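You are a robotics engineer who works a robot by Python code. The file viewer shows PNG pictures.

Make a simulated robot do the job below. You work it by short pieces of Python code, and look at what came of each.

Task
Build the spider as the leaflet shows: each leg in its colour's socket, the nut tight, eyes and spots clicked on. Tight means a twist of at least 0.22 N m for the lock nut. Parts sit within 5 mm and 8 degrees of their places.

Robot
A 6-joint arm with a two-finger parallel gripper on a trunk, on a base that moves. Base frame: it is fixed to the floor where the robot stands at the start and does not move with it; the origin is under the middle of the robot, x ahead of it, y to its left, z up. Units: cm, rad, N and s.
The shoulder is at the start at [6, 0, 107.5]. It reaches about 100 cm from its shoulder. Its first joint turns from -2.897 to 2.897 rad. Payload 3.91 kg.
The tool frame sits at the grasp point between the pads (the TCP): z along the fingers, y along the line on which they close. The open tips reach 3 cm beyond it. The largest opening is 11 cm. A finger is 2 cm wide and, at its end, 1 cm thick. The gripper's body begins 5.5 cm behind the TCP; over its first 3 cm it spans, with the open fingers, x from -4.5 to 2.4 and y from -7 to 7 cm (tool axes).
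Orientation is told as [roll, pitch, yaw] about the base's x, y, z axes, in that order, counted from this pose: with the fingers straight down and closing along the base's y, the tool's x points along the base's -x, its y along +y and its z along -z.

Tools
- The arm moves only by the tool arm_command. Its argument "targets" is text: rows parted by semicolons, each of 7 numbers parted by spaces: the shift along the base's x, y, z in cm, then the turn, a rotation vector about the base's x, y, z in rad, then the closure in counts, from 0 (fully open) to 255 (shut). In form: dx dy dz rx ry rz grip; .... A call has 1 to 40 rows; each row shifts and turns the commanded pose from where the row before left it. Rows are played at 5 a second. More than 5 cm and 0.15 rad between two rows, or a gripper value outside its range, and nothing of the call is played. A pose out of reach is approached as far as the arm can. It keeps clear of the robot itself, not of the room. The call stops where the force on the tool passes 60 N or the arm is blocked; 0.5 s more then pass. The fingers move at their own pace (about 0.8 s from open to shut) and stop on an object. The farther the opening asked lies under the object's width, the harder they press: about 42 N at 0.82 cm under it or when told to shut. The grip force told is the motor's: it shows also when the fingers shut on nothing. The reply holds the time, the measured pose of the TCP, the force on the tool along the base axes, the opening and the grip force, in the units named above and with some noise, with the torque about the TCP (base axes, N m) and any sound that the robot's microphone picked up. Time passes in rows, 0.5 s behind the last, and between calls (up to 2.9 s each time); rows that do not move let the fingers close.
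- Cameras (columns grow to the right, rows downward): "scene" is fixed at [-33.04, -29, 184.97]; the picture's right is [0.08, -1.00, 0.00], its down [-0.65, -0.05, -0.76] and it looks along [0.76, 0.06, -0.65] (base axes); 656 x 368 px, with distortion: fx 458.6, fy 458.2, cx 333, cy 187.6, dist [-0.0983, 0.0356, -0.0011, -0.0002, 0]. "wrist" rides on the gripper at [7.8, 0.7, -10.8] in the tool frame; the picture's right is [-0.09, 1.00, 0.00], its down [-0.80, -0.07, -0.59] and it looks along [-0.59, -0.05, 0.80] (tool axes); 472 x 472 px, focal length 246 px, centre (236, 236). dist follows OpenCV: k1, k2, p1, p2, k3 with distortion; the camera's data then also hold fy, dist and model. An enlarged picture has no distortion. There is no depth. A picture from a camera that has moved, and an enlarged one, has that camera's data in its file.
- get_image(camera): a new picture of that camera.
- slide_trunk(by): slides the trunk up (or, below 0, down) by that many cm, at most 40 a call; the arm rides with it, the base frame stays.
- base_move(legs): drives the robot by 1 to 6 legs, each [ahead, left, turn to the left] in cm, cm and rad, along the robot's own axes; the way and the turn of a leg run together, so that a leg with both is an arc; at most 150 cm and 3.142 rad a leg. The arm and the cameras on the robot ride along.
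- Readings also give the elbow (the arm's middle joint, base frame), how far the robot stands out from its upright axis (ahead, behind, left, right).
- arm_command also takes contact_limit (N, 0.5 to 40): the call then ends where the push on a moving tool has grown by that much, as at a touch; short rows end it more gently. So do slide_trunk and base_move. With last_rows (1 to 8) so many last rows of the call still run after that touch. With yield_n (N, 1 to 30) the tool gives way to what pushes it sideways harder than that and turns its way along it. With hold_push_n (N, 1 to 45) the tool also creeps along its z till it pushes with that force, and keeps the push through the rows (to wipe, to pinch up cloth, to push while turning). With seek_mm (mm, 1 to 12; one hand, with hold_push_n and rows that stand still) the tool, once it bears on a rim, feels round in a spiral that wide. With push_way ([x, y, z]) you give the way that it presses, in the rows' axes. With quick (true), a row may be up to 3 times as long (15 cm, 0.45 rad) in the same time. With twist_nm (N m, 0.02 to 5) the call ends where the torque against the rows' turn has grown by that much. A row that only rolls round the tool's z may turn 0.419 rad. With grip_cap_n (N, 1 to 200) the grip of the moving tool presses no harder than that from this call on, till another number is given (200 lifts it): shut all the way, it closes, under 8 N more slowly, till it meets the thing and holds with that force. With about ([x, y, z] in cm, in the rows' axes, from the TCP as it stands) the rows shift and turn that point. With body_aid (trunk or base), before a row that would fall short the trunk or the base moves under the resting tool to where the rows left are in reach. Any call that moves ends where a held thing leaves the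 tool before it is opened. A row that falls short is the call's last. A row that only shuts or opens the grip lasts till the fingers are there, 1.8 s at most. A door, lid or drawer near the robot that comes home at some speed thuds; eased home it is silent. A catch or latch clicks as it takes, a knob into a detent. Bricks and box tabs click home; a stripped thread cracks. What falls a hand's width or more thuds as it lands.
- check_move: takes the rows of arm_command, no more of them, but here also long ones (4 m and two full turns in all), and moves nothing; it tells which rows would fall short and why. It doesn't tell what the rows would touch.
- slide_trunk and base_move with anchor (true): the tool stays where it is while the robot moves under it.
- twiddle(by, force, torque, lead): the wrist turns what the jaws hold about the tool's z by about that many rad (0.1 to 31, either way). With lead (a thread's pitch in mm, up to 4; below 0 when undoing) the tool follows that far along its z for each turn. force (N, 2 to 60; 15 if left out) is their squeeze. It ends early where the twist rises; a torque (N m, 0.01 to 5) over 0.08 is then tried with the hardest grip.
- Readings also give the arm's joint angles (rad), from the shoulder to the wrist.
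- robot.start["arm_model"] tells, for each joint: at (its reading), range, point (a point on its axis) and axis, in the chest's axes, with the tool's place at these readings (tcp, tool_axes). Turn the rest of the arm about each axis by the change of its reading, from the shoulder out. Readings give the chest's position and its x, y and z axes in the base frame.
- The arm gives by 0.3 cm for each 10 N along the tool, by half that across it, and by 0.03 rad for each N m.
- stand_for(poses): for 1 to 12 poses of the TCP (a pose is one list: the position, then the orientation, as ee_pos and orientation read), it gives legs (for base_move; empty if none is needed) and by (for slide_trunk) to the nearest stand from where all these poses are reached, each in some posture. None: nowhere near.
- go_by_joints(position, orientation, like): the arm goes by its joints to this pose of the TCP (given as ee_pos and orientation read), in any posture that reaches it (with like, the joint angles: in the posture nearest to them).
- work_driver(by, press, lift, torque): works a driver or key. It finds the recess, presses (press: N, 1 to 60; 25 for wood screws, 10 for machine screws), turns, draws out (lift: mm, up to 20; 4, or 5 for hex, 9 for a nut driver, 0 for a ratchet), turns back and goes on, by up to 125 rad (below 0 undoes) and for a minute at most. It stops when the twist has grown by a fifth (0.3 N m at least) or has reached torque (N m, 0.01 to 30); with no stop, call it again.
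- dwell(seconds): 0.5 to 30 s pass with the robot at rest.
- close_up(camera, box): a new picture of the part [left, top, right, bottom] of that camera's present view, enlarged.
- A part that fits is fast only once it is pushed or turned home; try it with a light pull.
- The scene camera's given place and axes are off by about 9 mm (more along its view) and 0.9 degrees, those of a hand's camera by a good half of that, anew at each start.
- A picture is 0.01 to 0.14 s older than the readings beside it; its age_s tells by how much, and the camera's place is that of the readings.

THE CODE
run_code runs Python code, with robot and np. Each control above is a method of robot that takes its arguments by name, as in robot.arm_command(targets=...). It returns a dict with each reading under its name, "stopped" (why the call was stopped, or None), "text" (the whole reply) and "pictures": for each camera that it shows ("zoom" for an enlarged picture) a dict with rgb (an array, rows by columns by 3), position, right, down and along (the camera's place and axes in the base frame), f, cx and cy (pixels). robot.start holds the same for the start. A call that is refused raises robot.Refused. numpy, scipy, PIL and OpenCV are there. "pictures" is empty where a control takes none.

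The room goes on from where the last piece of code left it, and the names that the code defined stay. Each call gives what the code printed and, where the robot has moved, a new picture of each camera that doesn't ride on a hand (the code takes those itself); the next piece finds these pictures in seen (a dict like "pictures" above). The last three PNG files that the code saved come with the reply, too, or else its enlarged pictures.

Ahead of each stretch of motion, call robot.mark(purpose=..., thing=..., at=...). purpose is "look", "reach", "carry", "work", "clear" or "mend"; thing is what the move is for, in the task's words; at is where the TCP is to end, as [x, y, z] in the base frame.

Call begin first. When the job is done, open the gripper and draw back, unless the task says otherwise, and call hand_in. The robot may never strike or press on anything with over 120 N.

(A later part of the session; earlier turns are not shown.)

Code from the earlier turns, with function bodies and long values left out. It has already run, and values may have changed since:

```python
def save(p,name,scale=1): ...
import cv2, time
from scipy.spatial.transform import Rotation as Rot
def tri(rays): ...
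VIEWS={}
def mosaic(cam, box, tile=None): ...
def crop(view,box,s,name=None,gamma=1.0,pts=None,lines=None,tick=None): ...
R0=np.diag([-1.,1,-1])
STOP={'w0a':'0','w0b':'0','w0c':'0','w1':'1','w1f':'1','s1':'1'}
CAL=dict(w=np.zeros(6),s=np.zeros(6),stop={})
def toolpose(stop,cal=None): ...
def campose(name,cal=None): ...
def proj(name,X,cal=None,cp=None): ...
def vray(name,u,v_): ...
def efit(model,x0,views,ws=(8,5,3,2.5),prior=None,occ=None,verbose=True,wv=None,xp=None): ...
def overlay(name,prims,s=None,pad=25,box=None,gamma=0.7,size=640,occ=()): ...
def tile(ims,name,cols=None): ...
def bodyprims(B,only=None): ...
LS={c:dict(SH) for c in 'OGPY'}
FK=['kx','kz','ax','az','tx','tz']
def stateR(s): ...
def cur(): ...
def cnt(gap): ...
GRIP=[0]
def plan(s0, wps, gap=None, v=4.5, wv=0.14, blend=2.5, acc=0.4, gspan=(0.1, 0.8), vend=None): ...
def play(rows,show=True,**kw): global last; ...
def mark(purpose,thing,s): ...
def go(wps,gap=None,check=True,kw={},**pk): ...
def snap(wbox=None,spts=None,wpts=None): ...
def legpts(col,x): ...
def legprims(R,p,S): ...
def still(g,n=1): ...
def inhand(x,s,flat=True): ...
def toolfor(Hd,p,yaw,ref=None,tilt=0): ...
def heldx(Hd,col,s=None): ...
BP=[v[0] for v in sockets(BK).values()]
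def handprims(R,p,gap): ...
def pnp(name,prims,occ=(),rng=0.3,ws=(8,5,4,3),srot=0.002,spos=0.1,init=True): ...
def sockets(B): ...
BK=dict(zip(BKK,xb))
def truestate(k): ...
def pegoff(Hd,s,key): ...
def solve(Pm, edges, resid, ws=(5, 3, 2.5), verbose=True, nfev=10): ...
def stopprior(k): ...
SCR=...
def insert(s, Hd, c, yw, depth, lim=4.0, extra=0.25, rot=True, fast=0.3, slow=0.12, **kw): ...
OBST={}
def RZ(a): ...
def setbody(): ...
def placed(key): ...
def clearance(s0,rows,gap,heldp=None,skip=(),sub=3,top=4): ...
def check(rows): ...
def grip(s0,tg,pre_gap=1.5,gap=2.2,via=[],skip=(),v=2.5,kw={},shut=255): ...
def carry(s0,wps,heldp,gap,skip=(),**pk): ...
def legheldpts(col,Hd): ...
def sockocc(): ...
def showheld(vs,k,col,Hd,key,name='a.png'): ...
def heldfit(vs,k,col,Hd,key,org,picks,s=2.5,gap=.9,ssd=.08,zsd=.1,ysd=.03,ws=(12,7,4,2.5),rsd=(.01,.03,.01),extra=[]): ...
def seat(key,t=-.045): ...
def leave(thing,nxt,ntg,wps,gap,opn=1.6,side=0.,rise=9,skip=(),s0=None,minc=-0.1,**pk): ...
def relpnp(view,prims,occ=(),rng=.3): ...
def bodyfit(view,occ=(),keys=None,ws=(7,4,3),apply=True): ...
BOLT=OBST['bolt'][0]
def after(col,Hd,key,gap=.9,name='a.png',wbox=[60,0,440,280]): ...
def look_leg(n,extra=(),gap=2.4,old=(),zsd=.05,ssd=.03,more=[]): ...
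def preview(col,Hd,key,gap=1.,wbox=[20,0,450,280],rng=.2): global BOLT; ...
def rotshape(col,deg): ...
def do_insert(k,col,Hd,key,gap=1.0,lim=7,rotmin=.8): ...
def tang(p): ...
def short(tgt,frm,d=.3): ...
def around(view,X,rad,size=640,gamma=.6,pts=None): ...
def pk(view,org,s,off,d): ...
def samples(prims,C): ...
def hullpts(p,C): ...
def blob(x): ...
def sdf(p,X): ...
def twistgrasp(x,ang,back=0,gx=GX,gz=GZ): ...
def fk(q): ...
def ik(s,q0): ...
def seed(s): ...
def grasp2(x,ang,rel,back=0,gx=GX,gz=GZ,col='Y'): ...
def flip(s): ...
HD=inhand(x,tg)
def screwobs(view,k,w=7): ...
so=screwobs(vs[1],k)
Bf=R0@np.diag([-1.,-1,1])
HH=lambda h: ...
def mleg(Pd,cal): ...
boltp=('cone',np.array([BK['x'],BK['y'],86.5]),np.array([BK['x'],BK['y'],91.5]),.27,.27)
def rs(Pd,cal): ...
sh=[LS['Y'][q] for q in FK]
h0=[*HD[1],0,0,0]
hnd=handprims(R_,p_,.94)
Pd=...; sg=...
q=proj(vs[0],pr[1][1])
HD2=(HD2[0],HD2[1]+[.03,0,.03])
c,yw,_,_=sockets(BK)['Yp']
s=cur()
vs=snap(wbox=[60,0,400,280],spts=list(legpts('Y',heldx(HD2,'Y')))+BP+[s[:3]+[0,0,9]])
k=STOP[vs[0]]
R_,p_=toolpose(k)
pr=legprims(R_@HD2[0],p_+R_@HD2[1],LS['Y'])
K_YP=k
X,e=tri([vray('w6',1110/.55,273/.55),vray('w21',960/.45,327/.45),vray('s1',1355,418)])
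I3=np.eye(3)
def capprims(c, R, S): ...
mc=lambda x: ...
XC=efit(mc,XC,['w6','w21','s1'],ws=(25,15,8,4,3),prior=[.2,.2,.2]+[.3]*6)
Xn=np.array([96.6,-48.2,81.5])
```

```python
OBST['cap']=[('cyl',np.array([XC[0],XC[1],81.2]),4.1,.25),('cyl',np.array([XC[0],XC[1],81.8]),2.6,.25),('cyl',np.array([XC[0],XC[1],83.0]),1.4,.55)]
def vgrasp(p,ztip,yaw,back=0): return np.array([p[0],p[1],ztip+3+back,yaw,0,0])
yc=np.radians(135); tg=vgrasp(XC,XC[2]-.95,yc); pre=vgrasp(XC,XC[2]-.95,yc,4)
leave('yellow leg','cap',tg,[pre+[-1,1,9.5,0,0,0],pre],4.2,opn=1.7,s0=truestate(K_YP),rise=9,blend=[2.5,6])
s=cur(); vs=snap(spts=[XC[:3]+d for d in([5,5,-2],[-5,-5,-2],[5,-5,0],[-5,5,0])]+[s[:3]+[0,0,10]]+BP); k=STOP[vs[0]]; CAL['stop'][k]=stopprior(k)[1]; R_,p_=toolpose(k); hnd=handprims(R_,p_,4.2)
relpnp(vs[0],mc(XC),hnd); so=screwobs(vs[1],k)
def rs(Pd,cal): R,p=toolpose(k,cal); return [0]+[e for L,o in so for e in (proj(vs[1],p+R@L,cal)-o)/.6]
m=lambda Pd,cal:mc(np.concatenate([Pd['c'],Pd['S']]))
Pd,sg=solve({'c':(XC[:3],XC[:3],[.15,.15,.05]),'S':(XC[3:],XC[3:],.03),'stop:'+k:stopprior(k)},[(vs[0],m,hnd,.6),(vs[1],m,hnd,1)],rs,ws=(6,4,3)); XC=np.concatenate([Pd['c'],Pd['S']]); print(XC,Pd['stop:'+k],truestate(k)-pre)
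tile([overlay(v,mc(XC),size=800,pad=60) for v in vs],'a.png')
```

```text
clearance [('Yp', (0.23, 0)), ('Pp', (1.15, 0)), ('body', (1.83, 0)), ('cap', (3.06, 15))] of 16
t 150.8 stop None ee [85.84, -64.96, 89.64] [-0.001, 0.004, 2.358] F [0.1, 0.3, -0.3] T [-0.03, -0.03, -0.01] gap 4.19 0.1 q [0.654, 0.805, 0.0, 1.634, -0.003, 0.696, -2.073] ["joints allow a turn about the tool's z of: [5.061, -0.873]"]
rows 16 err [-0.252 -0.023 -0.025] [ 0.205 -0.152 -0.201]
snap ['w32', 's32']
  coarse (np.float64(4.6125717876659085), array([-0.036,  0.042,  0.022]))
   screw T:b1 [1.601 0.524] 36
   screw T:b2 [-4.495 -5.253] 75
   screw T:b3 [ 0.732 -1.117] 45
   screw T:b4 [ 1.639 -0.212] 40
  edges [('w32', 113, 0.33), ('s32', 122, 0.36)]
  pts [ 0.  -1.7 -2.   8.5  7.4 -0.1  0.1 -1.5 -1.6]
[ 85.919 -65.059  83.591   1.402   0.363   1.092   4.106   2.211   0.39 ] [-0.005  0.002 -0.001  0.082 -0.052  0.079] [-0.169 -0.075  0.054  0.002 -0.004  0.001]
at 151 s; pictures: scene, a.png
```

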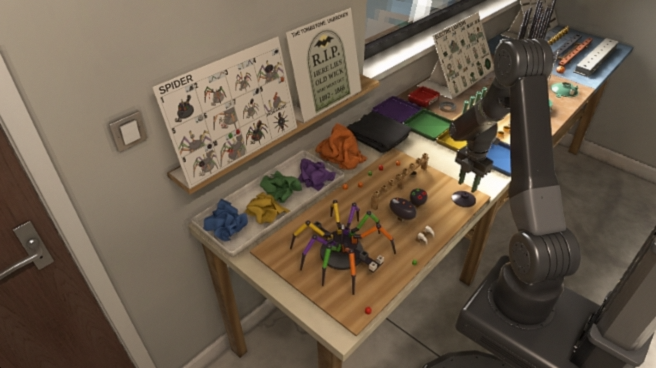

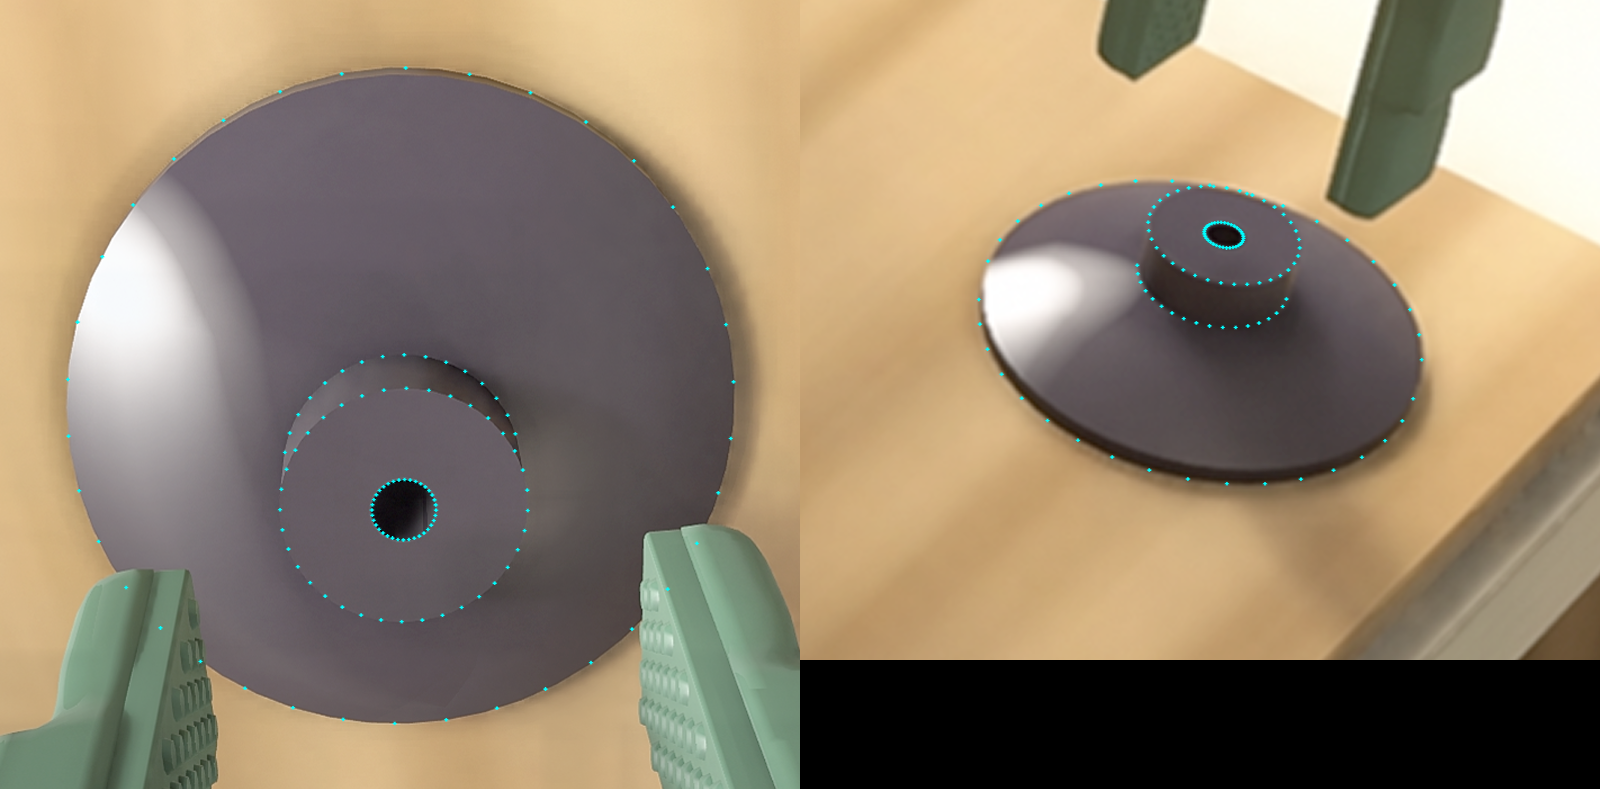

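```python
import inspect
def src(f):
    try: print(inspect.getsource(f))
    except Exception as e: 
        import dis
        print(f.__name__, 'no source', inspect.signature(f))
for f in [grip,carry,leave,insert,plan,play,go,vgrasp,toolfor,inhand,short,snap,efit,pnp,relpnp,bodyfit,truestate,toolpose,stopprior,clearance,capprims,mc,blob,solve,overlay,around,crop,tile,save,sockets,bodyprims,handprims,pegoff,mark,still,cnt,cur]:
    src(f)
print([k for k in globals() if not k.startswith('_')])
```

```text
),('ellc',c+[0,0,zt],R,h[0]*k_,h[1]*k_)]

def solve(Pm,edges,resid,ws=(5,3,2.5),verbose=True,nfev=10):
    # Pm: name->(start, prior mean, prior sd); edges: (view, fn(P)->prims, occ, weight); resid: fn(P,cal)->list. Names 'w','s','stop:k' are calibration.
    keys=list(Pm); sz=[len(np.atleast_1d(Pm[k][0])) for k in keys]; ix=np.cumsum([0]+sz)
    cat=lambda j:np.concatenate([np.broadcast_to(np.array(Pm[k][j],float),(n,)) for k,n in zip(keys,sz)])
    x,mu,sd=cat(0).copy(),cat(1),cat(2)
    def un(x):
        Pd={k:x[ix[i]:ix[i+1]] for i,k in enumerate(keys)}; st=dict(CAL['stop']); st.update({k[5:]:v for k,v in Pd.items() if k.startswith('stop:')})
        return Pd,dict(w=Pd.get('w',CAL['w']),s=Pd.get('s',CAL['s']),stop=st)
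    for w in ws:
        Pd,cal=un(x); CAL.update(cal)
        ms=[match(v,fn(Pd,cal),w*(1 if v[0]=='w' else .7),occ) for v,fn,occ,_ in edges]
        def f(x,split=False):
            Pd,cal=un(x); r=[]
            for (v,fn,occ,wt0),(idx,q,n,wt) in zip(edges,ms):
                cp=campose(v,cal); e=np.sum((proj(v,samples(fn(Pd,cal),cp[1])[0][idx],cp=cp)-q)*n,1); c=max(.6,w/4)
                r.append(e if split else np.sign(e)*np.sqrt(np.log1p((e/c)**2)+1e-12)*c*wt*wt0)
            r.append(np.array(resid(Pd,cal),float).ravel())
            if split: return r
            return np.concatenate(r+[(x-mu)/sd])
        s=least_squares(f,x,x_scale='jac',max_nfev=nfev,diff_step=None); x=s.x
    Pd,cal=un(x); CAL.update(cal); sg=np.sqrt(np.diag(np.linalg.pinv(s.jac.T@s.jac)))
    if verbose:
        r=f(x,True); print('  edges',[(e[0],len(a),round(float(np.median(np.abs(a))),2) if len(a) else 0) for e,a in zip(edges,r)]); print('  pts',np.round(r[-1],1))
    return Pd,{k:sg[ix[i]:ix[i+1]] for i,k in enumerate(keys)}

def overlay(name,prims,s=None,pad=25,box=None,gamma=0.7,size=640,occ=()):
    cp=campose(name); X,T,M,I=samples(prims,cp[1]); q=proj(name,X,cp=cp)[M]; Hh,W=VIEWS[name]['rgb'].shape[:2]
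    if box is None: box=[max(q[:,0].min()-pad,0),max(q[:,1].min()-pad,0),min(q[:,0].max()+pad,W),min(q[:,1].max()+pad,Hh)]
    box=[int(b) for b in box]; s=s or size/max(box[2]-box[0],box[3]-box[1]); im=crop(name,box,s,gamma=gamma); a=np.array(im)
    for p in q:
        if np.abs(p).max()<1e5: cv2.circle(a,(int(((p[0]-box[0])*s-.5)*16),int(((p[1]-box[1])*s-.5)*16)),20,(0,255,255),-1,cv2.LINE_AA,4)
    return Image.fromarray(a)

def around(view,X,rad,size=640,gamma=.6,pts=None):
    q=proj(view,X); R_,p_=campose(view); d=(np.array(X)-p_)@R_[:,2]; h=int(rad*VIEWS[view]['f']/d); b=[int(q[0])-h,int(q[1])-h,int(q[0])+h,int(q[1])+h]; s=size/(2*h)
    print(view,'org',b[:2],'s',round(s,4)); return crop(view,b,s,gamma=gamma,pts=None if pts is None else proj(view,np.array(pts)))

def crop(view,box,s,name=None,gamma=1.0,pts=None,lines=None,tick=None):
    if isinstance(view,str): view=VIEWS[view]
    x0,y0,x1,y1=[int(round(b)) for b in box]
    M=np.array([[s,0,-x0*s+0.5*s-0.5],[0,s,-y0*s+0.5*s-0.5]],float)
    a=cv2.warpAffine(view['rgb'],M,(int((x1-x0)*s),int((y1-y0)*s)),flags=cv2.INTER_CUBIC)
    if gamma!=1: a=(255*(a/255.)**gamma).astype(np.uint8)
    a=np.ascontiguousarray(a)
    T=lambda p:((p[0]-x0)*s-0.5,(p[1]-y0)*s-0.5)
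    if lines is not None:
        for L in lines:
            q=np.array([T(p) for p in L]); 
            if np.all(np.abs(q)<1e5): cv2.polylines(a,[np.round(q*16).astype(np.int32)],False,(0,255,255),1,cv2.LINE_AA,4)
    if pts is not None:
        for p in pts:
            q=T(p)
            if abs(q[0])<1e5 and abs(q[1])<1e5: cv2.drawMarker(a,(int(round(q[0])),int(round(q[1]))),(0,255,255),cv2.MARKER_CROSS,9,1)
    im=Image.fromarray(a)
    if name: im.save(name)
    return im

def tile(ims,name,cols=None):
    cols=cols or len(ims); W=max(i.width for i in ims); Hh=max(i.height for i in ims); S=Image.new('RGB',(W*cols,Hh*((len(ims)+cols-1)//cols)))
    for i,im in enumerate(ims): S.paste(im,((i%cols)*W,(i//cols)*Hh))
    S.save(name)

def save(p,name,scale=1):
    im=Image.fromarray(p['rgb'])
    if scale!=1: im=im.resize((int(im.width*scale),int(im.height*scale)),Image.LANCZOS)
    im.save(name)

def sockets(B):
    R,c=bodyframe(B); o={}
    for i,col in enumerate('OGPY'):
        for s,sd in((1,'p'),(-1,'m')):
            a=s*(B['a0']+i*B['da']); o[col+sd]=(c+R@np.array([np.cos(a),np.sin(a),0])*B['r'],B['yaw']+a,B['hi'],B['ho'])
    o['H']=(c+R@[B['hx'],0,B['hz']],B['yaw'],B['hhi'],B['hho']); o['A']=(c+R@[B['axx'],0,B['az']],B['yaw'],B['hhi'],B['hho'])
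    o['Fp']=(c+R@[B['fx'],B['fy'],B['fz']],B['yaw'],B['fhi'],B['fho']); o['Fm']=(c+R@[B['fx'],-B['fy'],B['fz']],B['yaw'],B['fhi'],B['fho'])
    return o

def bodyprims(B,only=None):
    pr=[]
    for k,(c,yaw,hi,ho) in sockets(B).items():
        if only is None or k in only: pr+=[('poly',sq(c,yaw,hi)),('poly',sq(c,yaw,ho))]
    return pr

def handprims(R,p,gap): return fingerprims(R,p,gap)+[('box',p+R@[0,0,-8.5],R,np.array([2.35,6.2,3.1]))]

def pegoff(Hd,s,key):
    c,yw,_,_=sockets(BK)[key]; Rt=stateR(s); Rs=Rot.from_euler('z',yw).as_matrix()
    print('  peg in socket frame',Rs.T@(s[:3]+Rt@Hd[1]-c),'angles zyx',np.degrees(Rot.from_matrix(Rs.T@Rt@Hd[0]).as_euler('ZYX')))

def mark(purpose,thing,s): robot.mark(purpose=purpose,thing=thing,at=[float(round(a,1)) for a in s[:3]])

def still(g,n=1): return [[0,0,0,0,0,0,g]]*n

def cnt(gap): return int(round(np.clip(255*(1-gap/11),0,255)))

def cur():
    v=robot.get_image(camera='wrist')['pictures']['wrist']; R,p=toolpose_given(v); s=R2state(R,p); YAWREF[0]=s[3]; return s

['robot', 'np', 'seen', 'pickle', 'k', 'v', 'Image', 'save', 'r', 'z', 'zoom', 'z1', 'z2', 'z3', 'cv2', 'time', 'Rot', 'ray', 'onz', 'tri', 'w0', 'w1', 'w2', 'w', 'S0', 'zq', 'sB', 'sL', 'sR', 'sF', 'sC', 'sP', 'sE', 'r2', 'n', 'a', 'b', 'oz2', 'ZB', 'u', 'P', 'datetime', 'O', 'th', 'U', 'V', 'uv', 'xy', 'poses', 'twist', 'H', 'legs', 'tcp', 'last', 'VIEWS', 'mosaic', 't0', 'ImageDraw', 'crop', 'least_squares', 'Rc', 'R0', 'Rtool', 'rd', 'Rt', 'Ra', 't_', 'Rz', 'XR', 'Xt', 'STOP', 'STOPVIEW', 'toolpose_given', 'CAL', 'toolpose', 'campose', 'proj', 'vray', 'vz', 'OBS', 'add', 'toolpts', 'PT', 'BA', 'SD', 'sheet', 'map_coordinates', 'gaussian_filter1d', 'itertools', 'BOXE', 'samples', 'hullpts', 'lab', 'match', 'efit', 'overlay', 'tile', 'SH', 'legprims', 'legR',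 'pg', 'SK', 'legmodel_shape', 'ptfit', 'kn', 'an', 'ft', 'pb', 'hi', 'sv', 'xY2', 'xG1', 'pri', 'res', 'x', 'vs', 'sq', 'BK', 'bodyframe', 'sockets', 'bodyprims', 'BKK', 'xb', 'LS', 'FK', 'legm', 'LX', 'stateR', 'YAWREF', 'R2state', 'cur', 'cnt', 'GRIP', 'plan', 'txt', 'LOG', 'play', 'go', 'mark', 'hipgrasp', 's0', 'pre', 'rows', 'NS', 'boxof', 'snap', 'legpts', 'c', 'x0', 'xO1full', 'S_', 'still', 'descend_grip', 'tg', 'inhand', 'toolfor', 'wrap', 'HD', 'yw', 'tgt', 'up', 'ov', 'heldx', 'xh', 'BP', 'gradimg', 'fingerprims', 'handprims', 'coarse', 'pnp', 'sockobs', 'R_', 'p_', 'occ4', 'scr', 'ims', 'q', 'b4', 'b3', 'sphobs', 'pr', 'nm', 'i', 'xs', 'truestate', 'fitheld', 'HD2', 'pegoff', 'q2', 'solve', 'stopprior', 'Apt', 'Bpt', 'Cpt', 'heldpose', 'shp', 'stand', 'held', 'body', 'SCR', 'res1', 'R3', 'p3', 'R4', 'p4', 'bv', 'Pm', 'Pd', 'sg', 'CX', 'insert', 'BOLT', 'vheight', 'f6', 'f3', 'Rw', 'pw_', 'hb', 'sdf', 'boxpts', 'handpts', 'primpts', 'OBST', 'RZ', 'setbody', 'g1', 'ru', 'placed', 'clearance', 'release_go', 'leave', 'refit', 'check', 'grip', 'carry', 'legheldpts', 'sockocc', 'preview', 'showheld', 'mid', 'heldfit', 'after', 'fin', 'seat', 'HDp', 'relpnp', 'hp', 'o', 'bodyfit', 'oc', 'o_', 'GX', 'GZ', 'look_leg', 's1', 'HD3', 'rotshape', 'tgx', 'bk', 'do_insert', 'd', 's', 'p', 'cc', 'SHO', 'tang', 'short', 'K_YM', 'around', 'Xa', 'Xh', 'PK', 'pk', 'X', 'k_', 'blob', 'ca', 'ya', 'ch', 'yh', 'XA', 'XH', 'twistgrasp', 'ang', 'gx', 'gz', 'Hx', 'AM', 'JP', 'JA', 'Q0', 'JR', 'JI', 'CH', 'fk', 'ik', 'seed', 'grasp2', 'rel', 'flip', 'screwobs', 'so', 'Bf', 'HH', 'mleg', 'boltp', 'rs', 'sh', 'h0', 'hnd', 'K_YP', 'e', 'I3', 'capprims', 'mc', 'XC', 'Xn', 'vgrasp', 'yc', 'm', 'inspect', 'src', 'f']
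at 151 s; pictures: none, as the robot has not moved
```

```python
k='32'; CAL['stop'][k]=stopprior(k)[1]
print(truestate(k), cur(), XC, yc, GRIP)
X2=efit(mc,XC,['w32','s32'],ws=(6,4,3),prior=[.3,.3,.1,.05,.03,.05,.05,.05,.05])
print(X2)
tile([overlay('w32',mc(X2)),overlay('s32',mc(X2))],'a.png')
print(list(VIEWS))
print(OBST['cap'])
save(robot.get_image(camera='scene')['pictures']['scene'],'b.png',2.5)
```

```text
[ 85.775 -64.992  89.611   2.359  -0.003  -0.002] [ 85.71  -65.024  89.582   2.36   -0.003  -0.004] [ 85.919 -65.059  83.591   1.402   0.363   1.092   4.106   2.211   0.39 ] 2.356194490192345 [158]
  fit {'w32': (117, 0.08), 's32': (121, 1.12)}
[ 85.936 -64.97   83.613   1.398   0.365   1.092   4.092   2.206   0.398]
['w1', 's1', 'w1f', 'w0a', 'w0b', 'w0c', 'sB', 'sL', 'sR', 'sF', 'sC', 'sP', 'sE', 'w1r', 'w2', '_t', 's2', 'w3', 's3', 'w4', 's4', 'w5', 's5', 'w6', 's6', 'w7', 's7', 'w8', 's8', 'w9', 's9', 'w10', 's10', 'w11', 's11', 'w12', 's12', 'w13', 's13', 'w14', 's14', 'w15', 's15', 'w16', 's16', 'w17', 's17', 'w18', 's18', 'w19', 's19', 'w20', 's20', 'w21', 's21', 'w22', 's22', 'w23', 's23', 'w24', 's24', 'w25', 's25', 'w26', 's26', 'w27', 's27', 'w28', 's28', 'w29', 's29', 'w30', 's30', 'w31', 's31', 'w32', 's32']
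[('cyl', array([ 85.962, -65.001,  81.2  ]), 4.1, 0.25), ('cyl', array([ 85.962, -65.001,  81.8  ]), 2.6, 0.25), ('cyl', array([ 85.962, -65.001,  83.   ]), 1.4, 0.55)]
at 151 s; pictures: a.png, b.png
```

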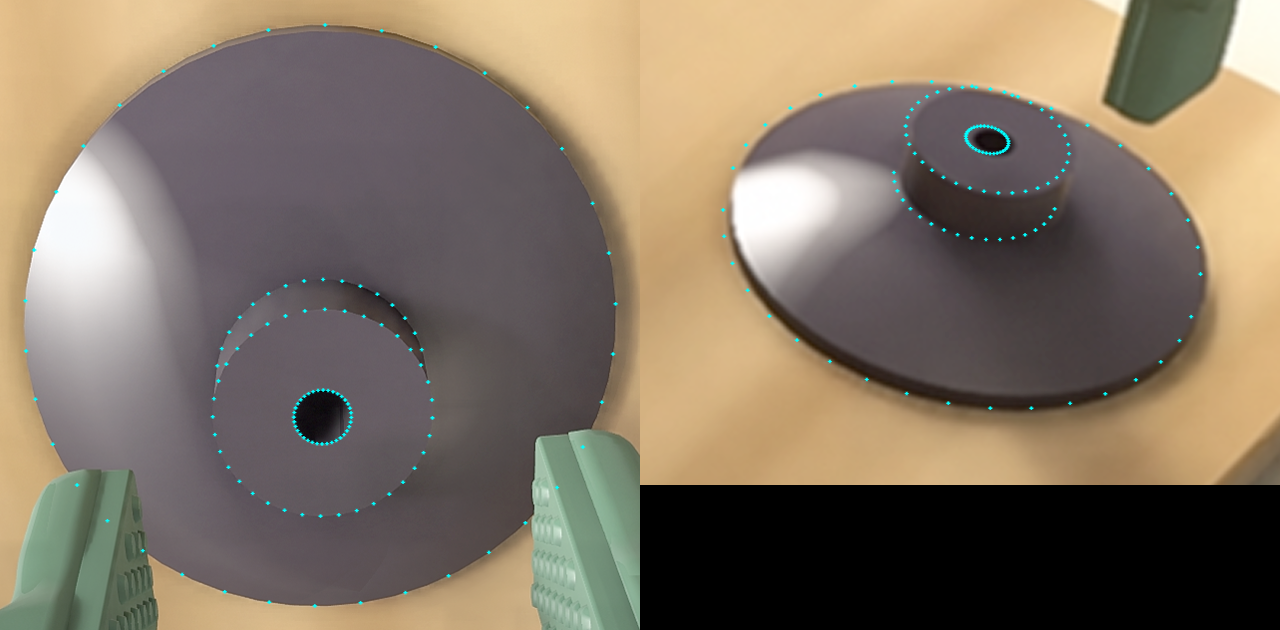

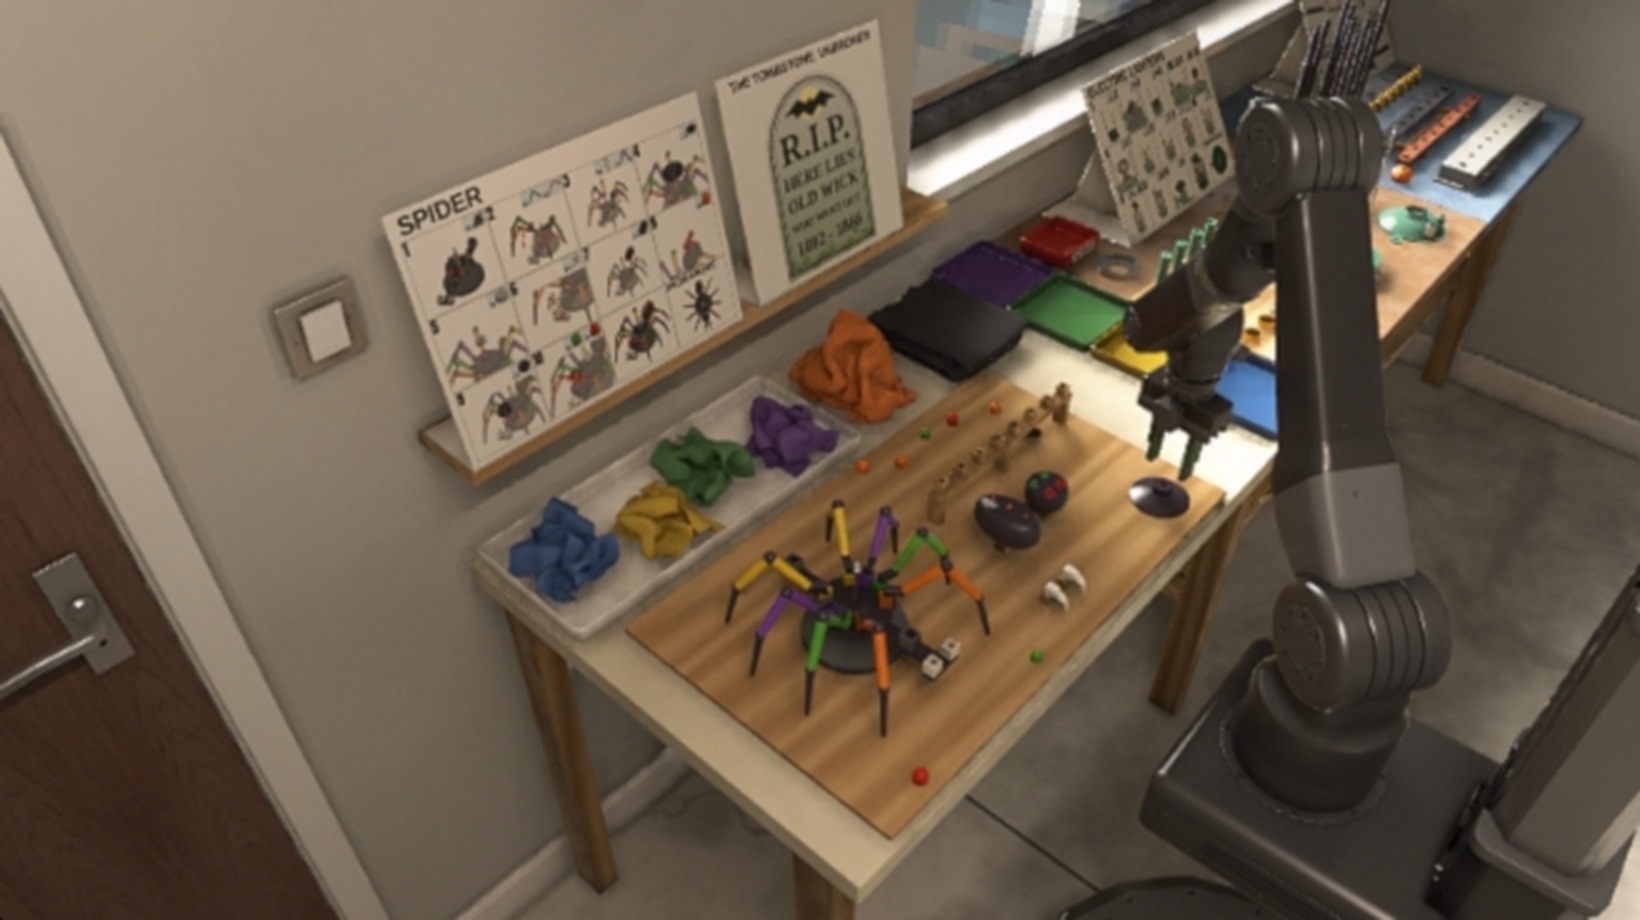

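```python
v=mosaic('scene',[150,30,305,195]); print(v['rgb'].shape); save(v,'a.png',1.8)
```

```text
(997, 936, 3)
at 151 s; pictures: a.png
```

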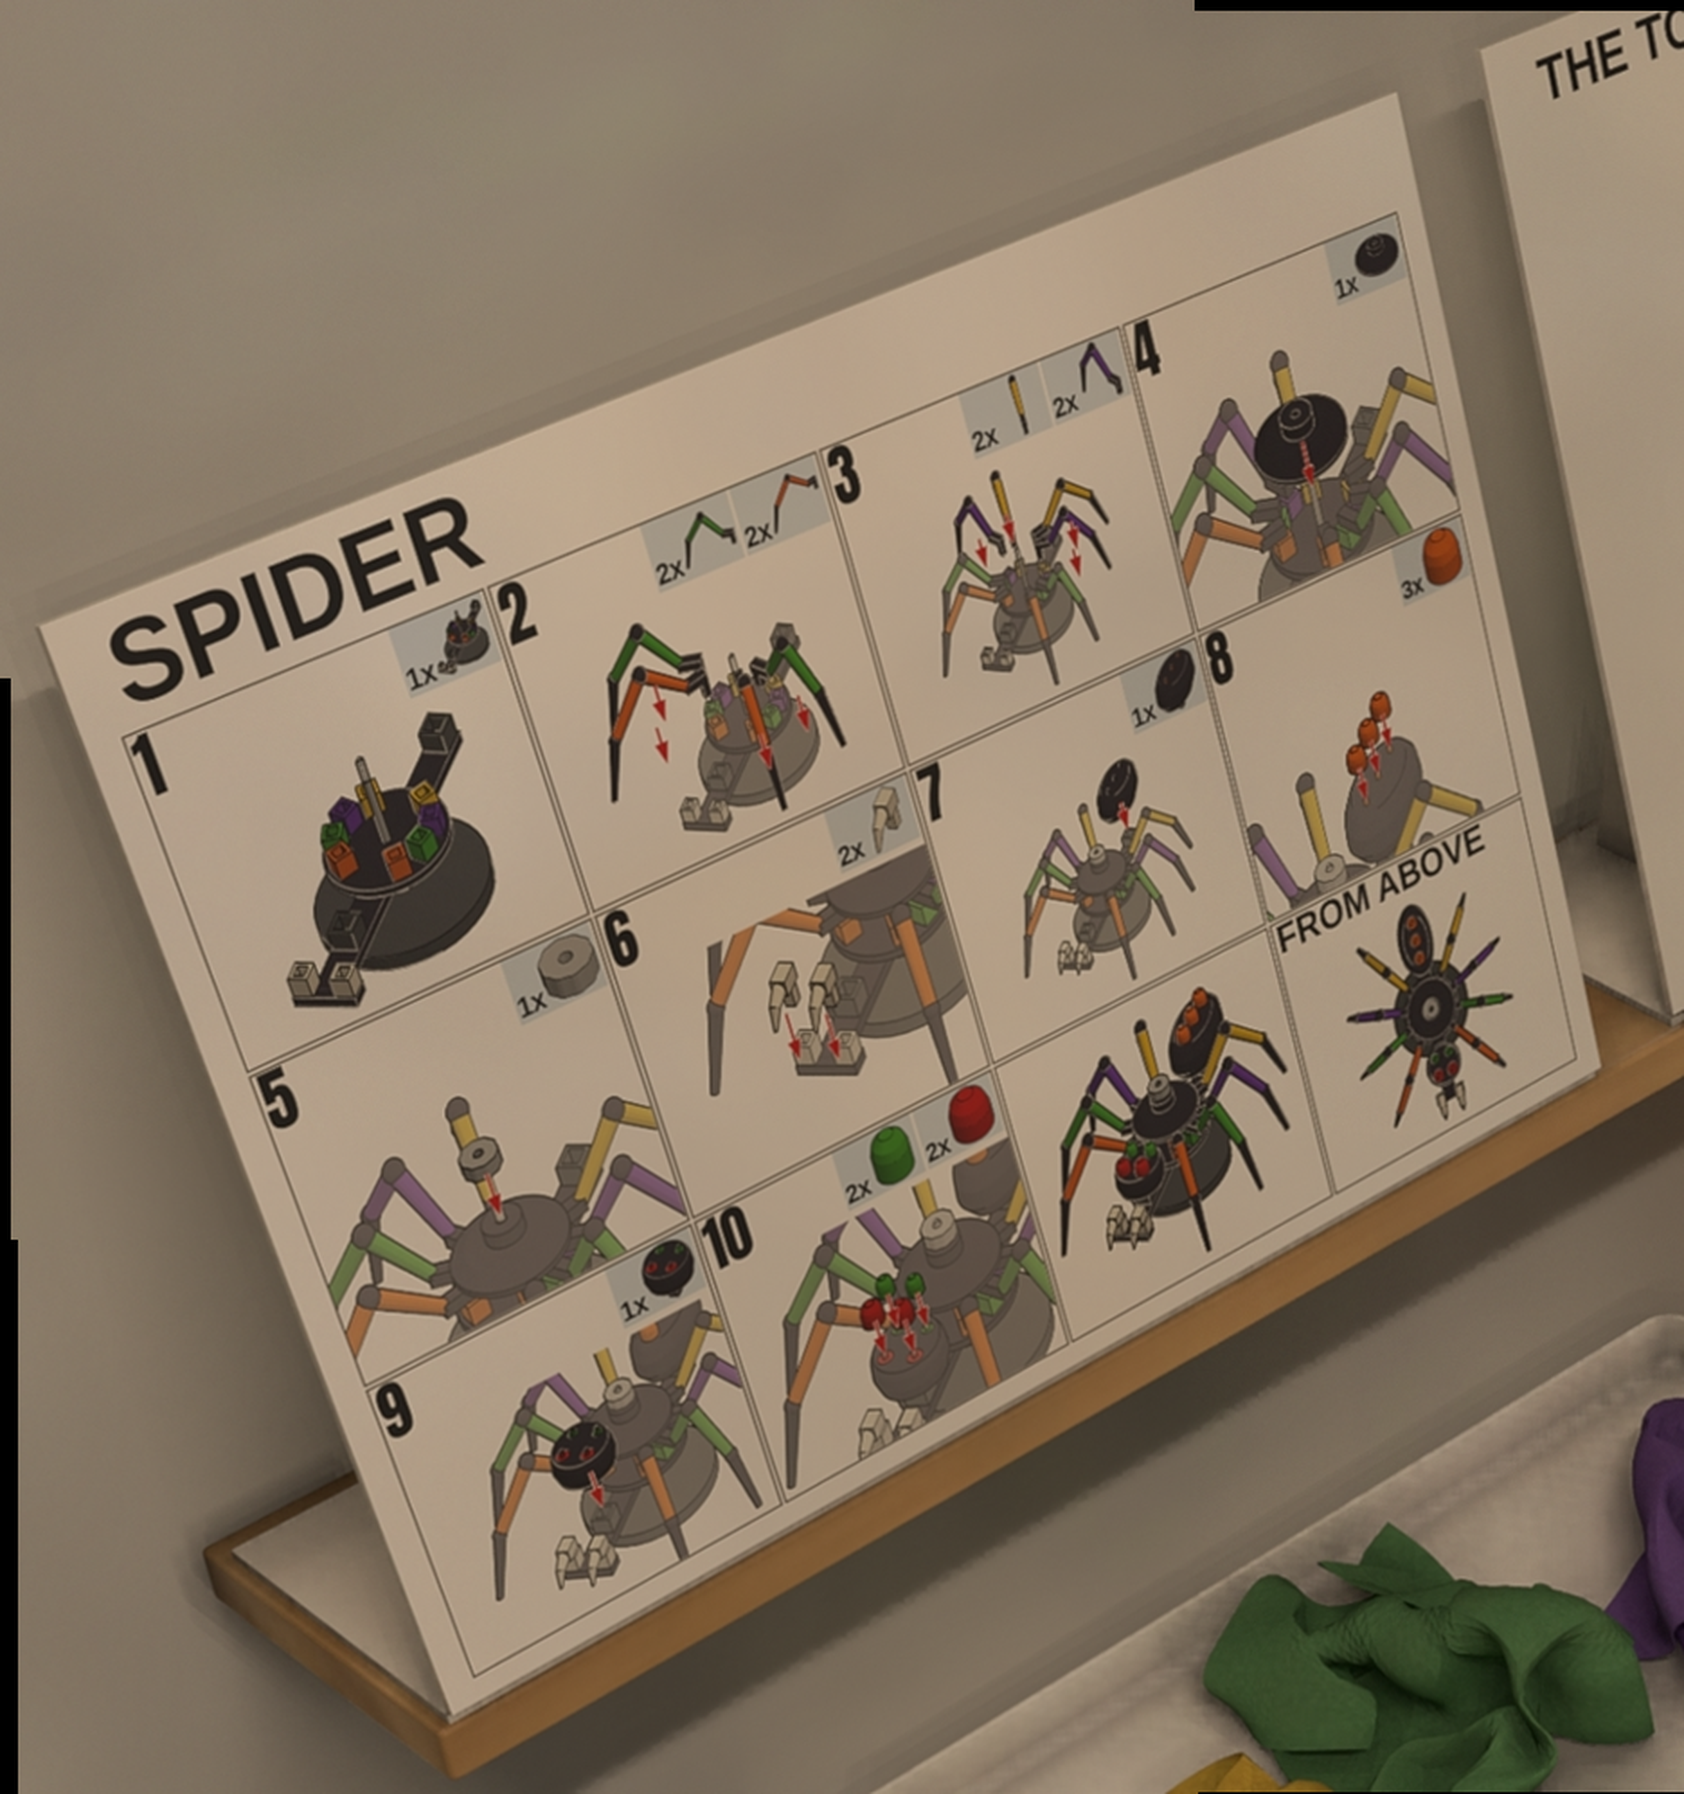

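```python
XC=X2.copy(); tg=vgrasp(XC,XC[2]-.9,yc); s0=truestate(k); print(s0,tg)
r=grip(s0,tg,pre_gap=3.4,gap=4.2,skip=['cap'])
vs=snap(wbox=[100,20,380,300],spts=[XC[:3]+[a,b,0] for a in(-5,5) for b in(-5,5)]); k=STOP[vs[0]]; CAL['stop'][k]=stopprior(k)[1]
X3=efit(mc,XC,[vs[0]],ws=(8,5,3),prior=[.3,.3,.03,.005,.005,.005,.005,.005,.005],occ={vs[0]:handprims(*toolpose(k),r['finger_gap'])})
s=truestate(k); print(s,X3, stateR(s).T@(X3[:3]-s[:3]))
tile([overlay(vs[0],mc(X3)),overlay(vs[1],mc(X3))],'a.png')
```

```text
[ 85.775 -64.992  89.611   2.359  -0.003  -0.002] [ 85.936 -64.97   85.713   2.356   0.      0.   ]
  clearance [('board', (1.83, 3)), ('head', (10.65, 3)), ('rack', (12.51, 3)), ('abd', (16.74, 3))] of 4
t 153.2 stop None ee [86.12, -64.81, 85.6] [0.001, -0.001, 2.351] F [-0.5, -0.8, -1.2] T [0.03, 0.0, 0.0] gap 2.66 42.1 q [0.656, 0.892, 0.0, 1.621, -0.003, 0.628, -2.066] ['mean force: [-0.17, 0.55, 0.11]', "joints allow a turn about the tool's z of: [5.061, -0.873]"]
snap ['w33', 's33']
  fit {'w33': (91, 0.11)}
[ 86.068 -64.881  85.7     2.351   0.001   0.002] [ 85.982 -64.802  83.577   1.398   0.367   1.092   4.091   2.195   0.398] [-0.115  0.002  2.123]
at 153 s; pictures: scene, a.png
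```

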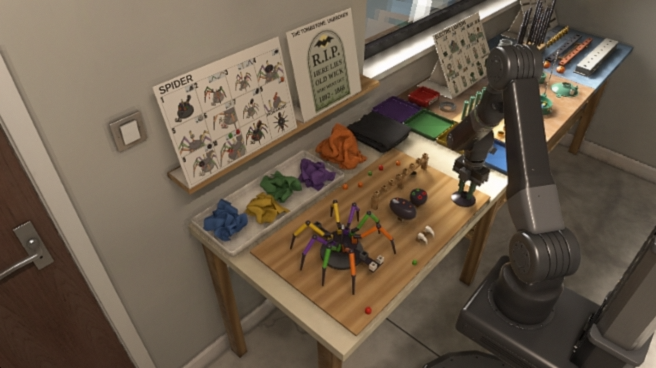

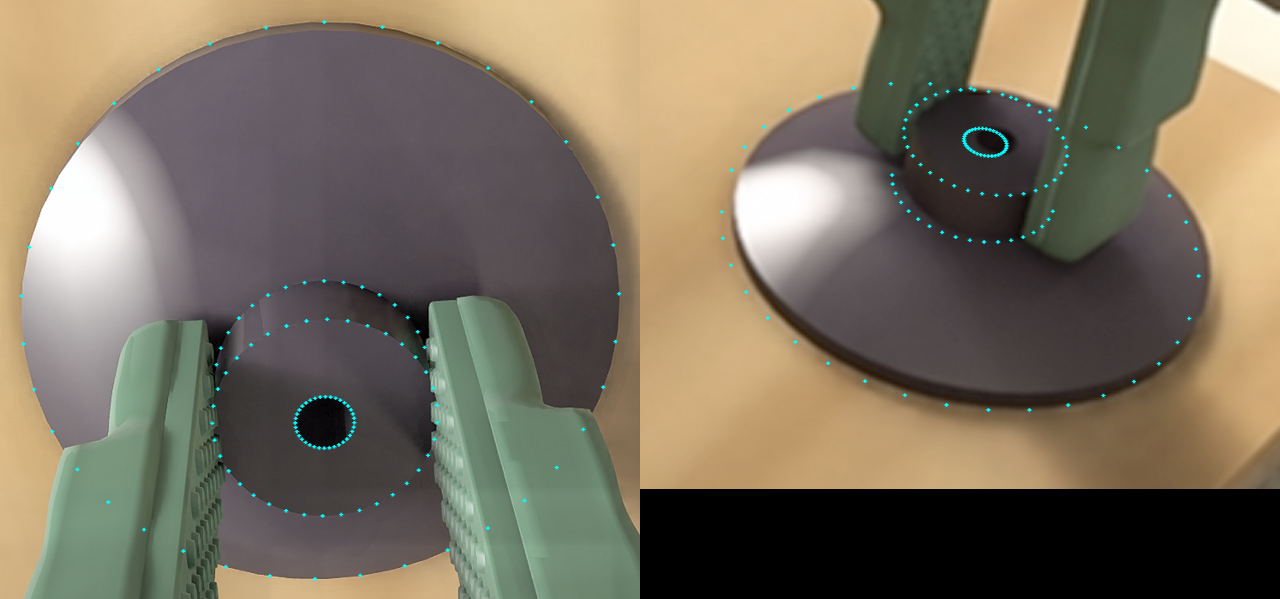

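```python
HC=(stateR(s).T@I3, stateR(s).T@(X3[:3]-s[:3])); hc=HC[1].copy(); hc[1]=0
print(BK, BOLT)
def cappts(hc):
    an=np.linspace(0,2*np.pi,24,endpoint=False); o=[]
    for rr,dz in((4.1,2.6),(4.1,2.2),(2.5,2.6),(1.0,2.6)): o+=[hc+[rr*np.cos(a),rr*np.sin(a),dz] for a in an]
    return np.array(o)
yw=np.radians(144); Rt=stateR([0,0,0,yw,0,0]); bc=np.array([BK['x'],BK['y'],93.65])
tgt=np.array([*(bc+[0,0,2.6+.7]-Rt@hc),yw,0,0]); print(tgt)
OBST.pop('cap',None)
hov=short(tgt,s,.25)
d=(s-hov); d[2:]=0; d/=np.linalg.norm(d)
w1=s+[0,0,9,0,0,0]; w1[:2]-=d[:2]*2
w2=hov+[*(d[:2]*24),0,0,0,0]; w2[2]=100.8
w3=hov+[*(d[:2]*3),0,0,0,0]; w3[2]=100.8
rows=plan(s,[w1,w2,w3,hov],blend=[4,8,2.5],vend=.25); clearance(s,rows,2.7,cappts(hc),skip=['board'],top=6)
mark('carry','cap',tgt-[0,0,5.2,0,0,0])
r=carry(s,[w1,w2,w3,hov],cappts(hc),2.7,blend=[4,8,2.5],vend=.25)
vs=snap(wbox=[0,0,472,300],spts=BP); k=STOP[vs[0]]; CAL['stop'][k]=stopprior(k)[1]
save(VIEWS[vs[0]],'a.png',.68); save(VIEWS[vs[1]],'b.png',1.5)
```

```text
{'x': np.float64(58.193030692036075), 'y': np.float64(-25.21958114016712), 'z': np.float64(88.10893983419085), 'yaw': np.float64(-2.2018447360081805), 'r': np.float64(3.5099676410743137), 'a0': np.float64(0.6635978328852888), 'da': np.float64(0.6109123720112744), 'hi': np.float64(0.4365525611288683), 'ho': np.float64(0.7265295070265837), 'hx': np.float64(8.021945302454897), 'hz': np.float64(-1.0028819977743653), 'hhi': np.float64(0.639388921437853), 'hho': np.float64(0.9204643585890513), 'axx': np.float64(-9.82092218260714), 'az': np.float64(-1.0056664817223215), 'fx': np.float64(12.43549711460096), 'fy': np.float64(1.60341663578339), 'fz': np.float64(-0.9986107246720508), 'fhi': np.float64(0.43767235562852674), 'fho': np.float64(0.7221027481614791), 'tx': np.float64(3.7444537463452545e-08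), 'ty': np.float64(-1.4664434419755428e-08)} ('cone', array([ 58.196, -25.233,  86.5  ]), array([ 58.196, -25.233,  93.4  ]), 0.33, 0.33)
[ 58.286 -25.287  99.073   2.513   0.      0.   ]
  clearance [('bolt', (0.88, 14)), ('Gp', (2.27, 12)), ('Pp', (2.51, 11)), ('Op', (2.65, 11)), ('Pm', (4.23, 14)), ('Yp', (4.31, 14))] of 15
  clearance [('board', (0.66, 0)), ('bolt', (0.88, 14)), ('Gp', (2.27, 12)), ('Pp', (2.51, 11))] of 15
t 157.3 stop None ee [58.72, -25.46, 99.05] [0.001, 0.0, 2.513] F [0.4, -0.2, -0.5] T [0.0, -0.02, 0.01] gap 2.66 41.7 q [-0.354, 0.677, 0.0, 1.496, 0.0, 0.969, -1.222] ["joints allow a turn about the tool's z of: [4.189, -1.745]"]
snap ['w34', 's34']
at 157 s; pictures: scene, a.png, b.png
```

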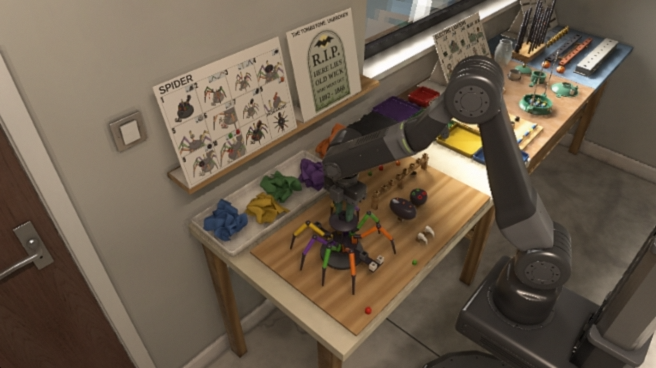

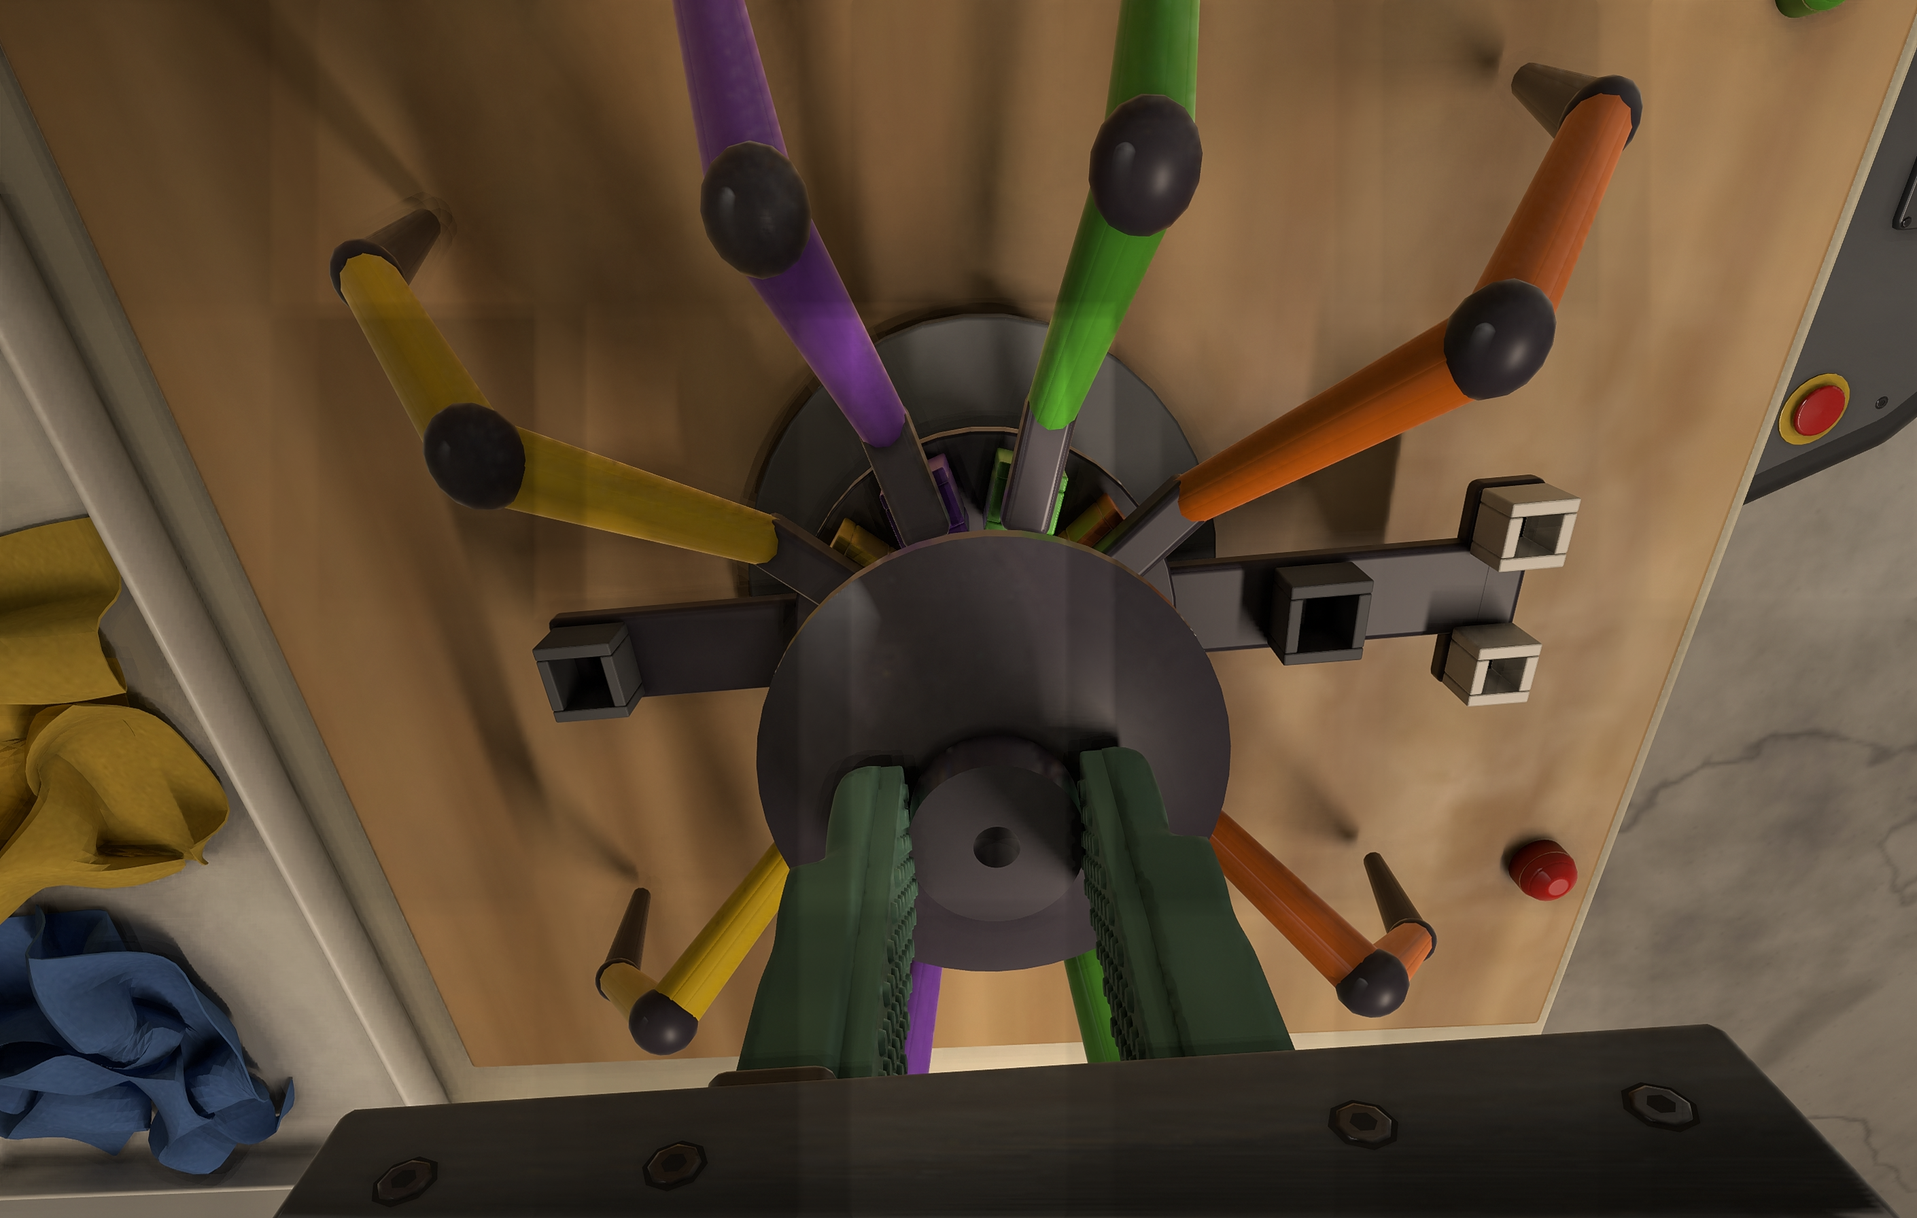

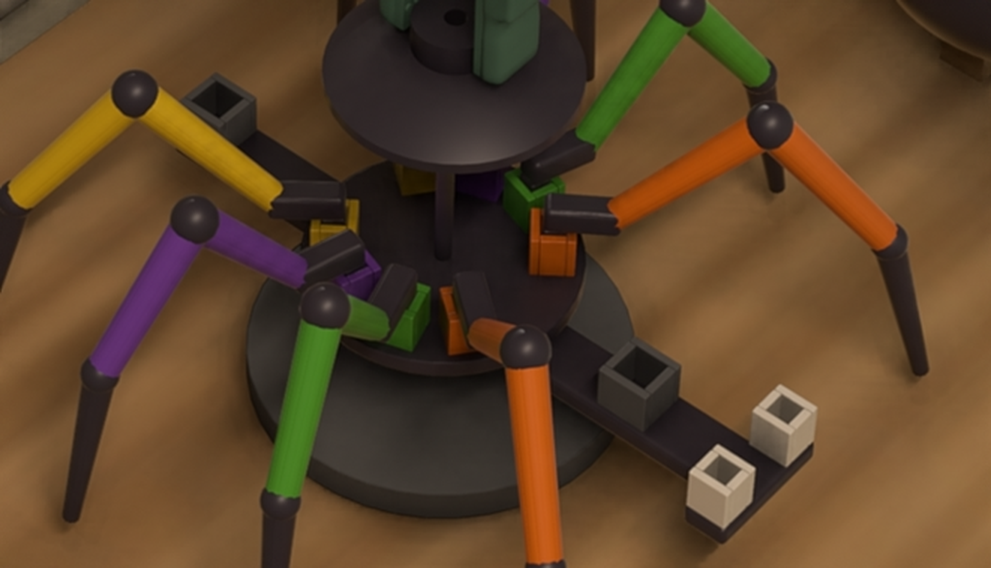

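```python
KEYS=['H','A','Fp','Fm']
bodyfit(vs[1],keys=KEYS)
pnp(vs[0],bodyprims(BK,KEYS),occ=sockocc())
s=truestate(k); print(s, np.degrees(s[3:]), stopprior(k)[1])
def capm(x):
    R,p=toolpose(k); Rh=Rot.from_rotvec([x[3],x[4],0]).as_matrix(); return capprims(p+R@x[:3],R@Rh@np.diag([1.,-1,-1]),XC[3:])
xh=efit(capm,[*hc,0,0],[vs[0]],ws=(6,4,3),prior=[.2,.1,.05,.02,.02],occ={vs[0]:handprims(*toolpose(k),2.7)}); print(xh)
R,p=toolpose(k); ct=p+R@xh[:3]; print('cap top',ct,'off',ct[:2]-[BK['x'],BK['y']], 'axis',capm(xh)[0][2][:,2])
bp=[('cone',np.array([BK['x'],BK['y'],86.6]),np.array([BK['x'],BK['y'],90.5]),.3,.3)]
tile([overlay(vs[0],capm(xh)+bodyprims(BK,KEYS),size=1000),overlay(vs[1],capm(xh)+bodyprims(BK,KEYS)+bp,size=900)],'a.png',1)
```

```text
fit {'s34': (159, 0.18)}
  body shift s34 [-0.001  0.002] -0.002266313289881008
  pnp w34 n 160 med 1.04 rot [ 0. -0.  0.] pos [ 0. -0. -0.]
[ 58.573 -25.469  99.11    2.514  -0.     -0.001] [144.064  -0.002  -0.035] [-0.001  0.    -0.001  0.073  0.004 -0.03 ]
  fit {'w34': (95, 0.15)}
[-0.114  0.001  2.122 -0.001 -0.002]
cap top [ 58.481 -25.402  96.988] off [ 0.289 -0.184] axis [ 0.001 -0.001  1.   ]
at 157 s; pictures: a.png
```

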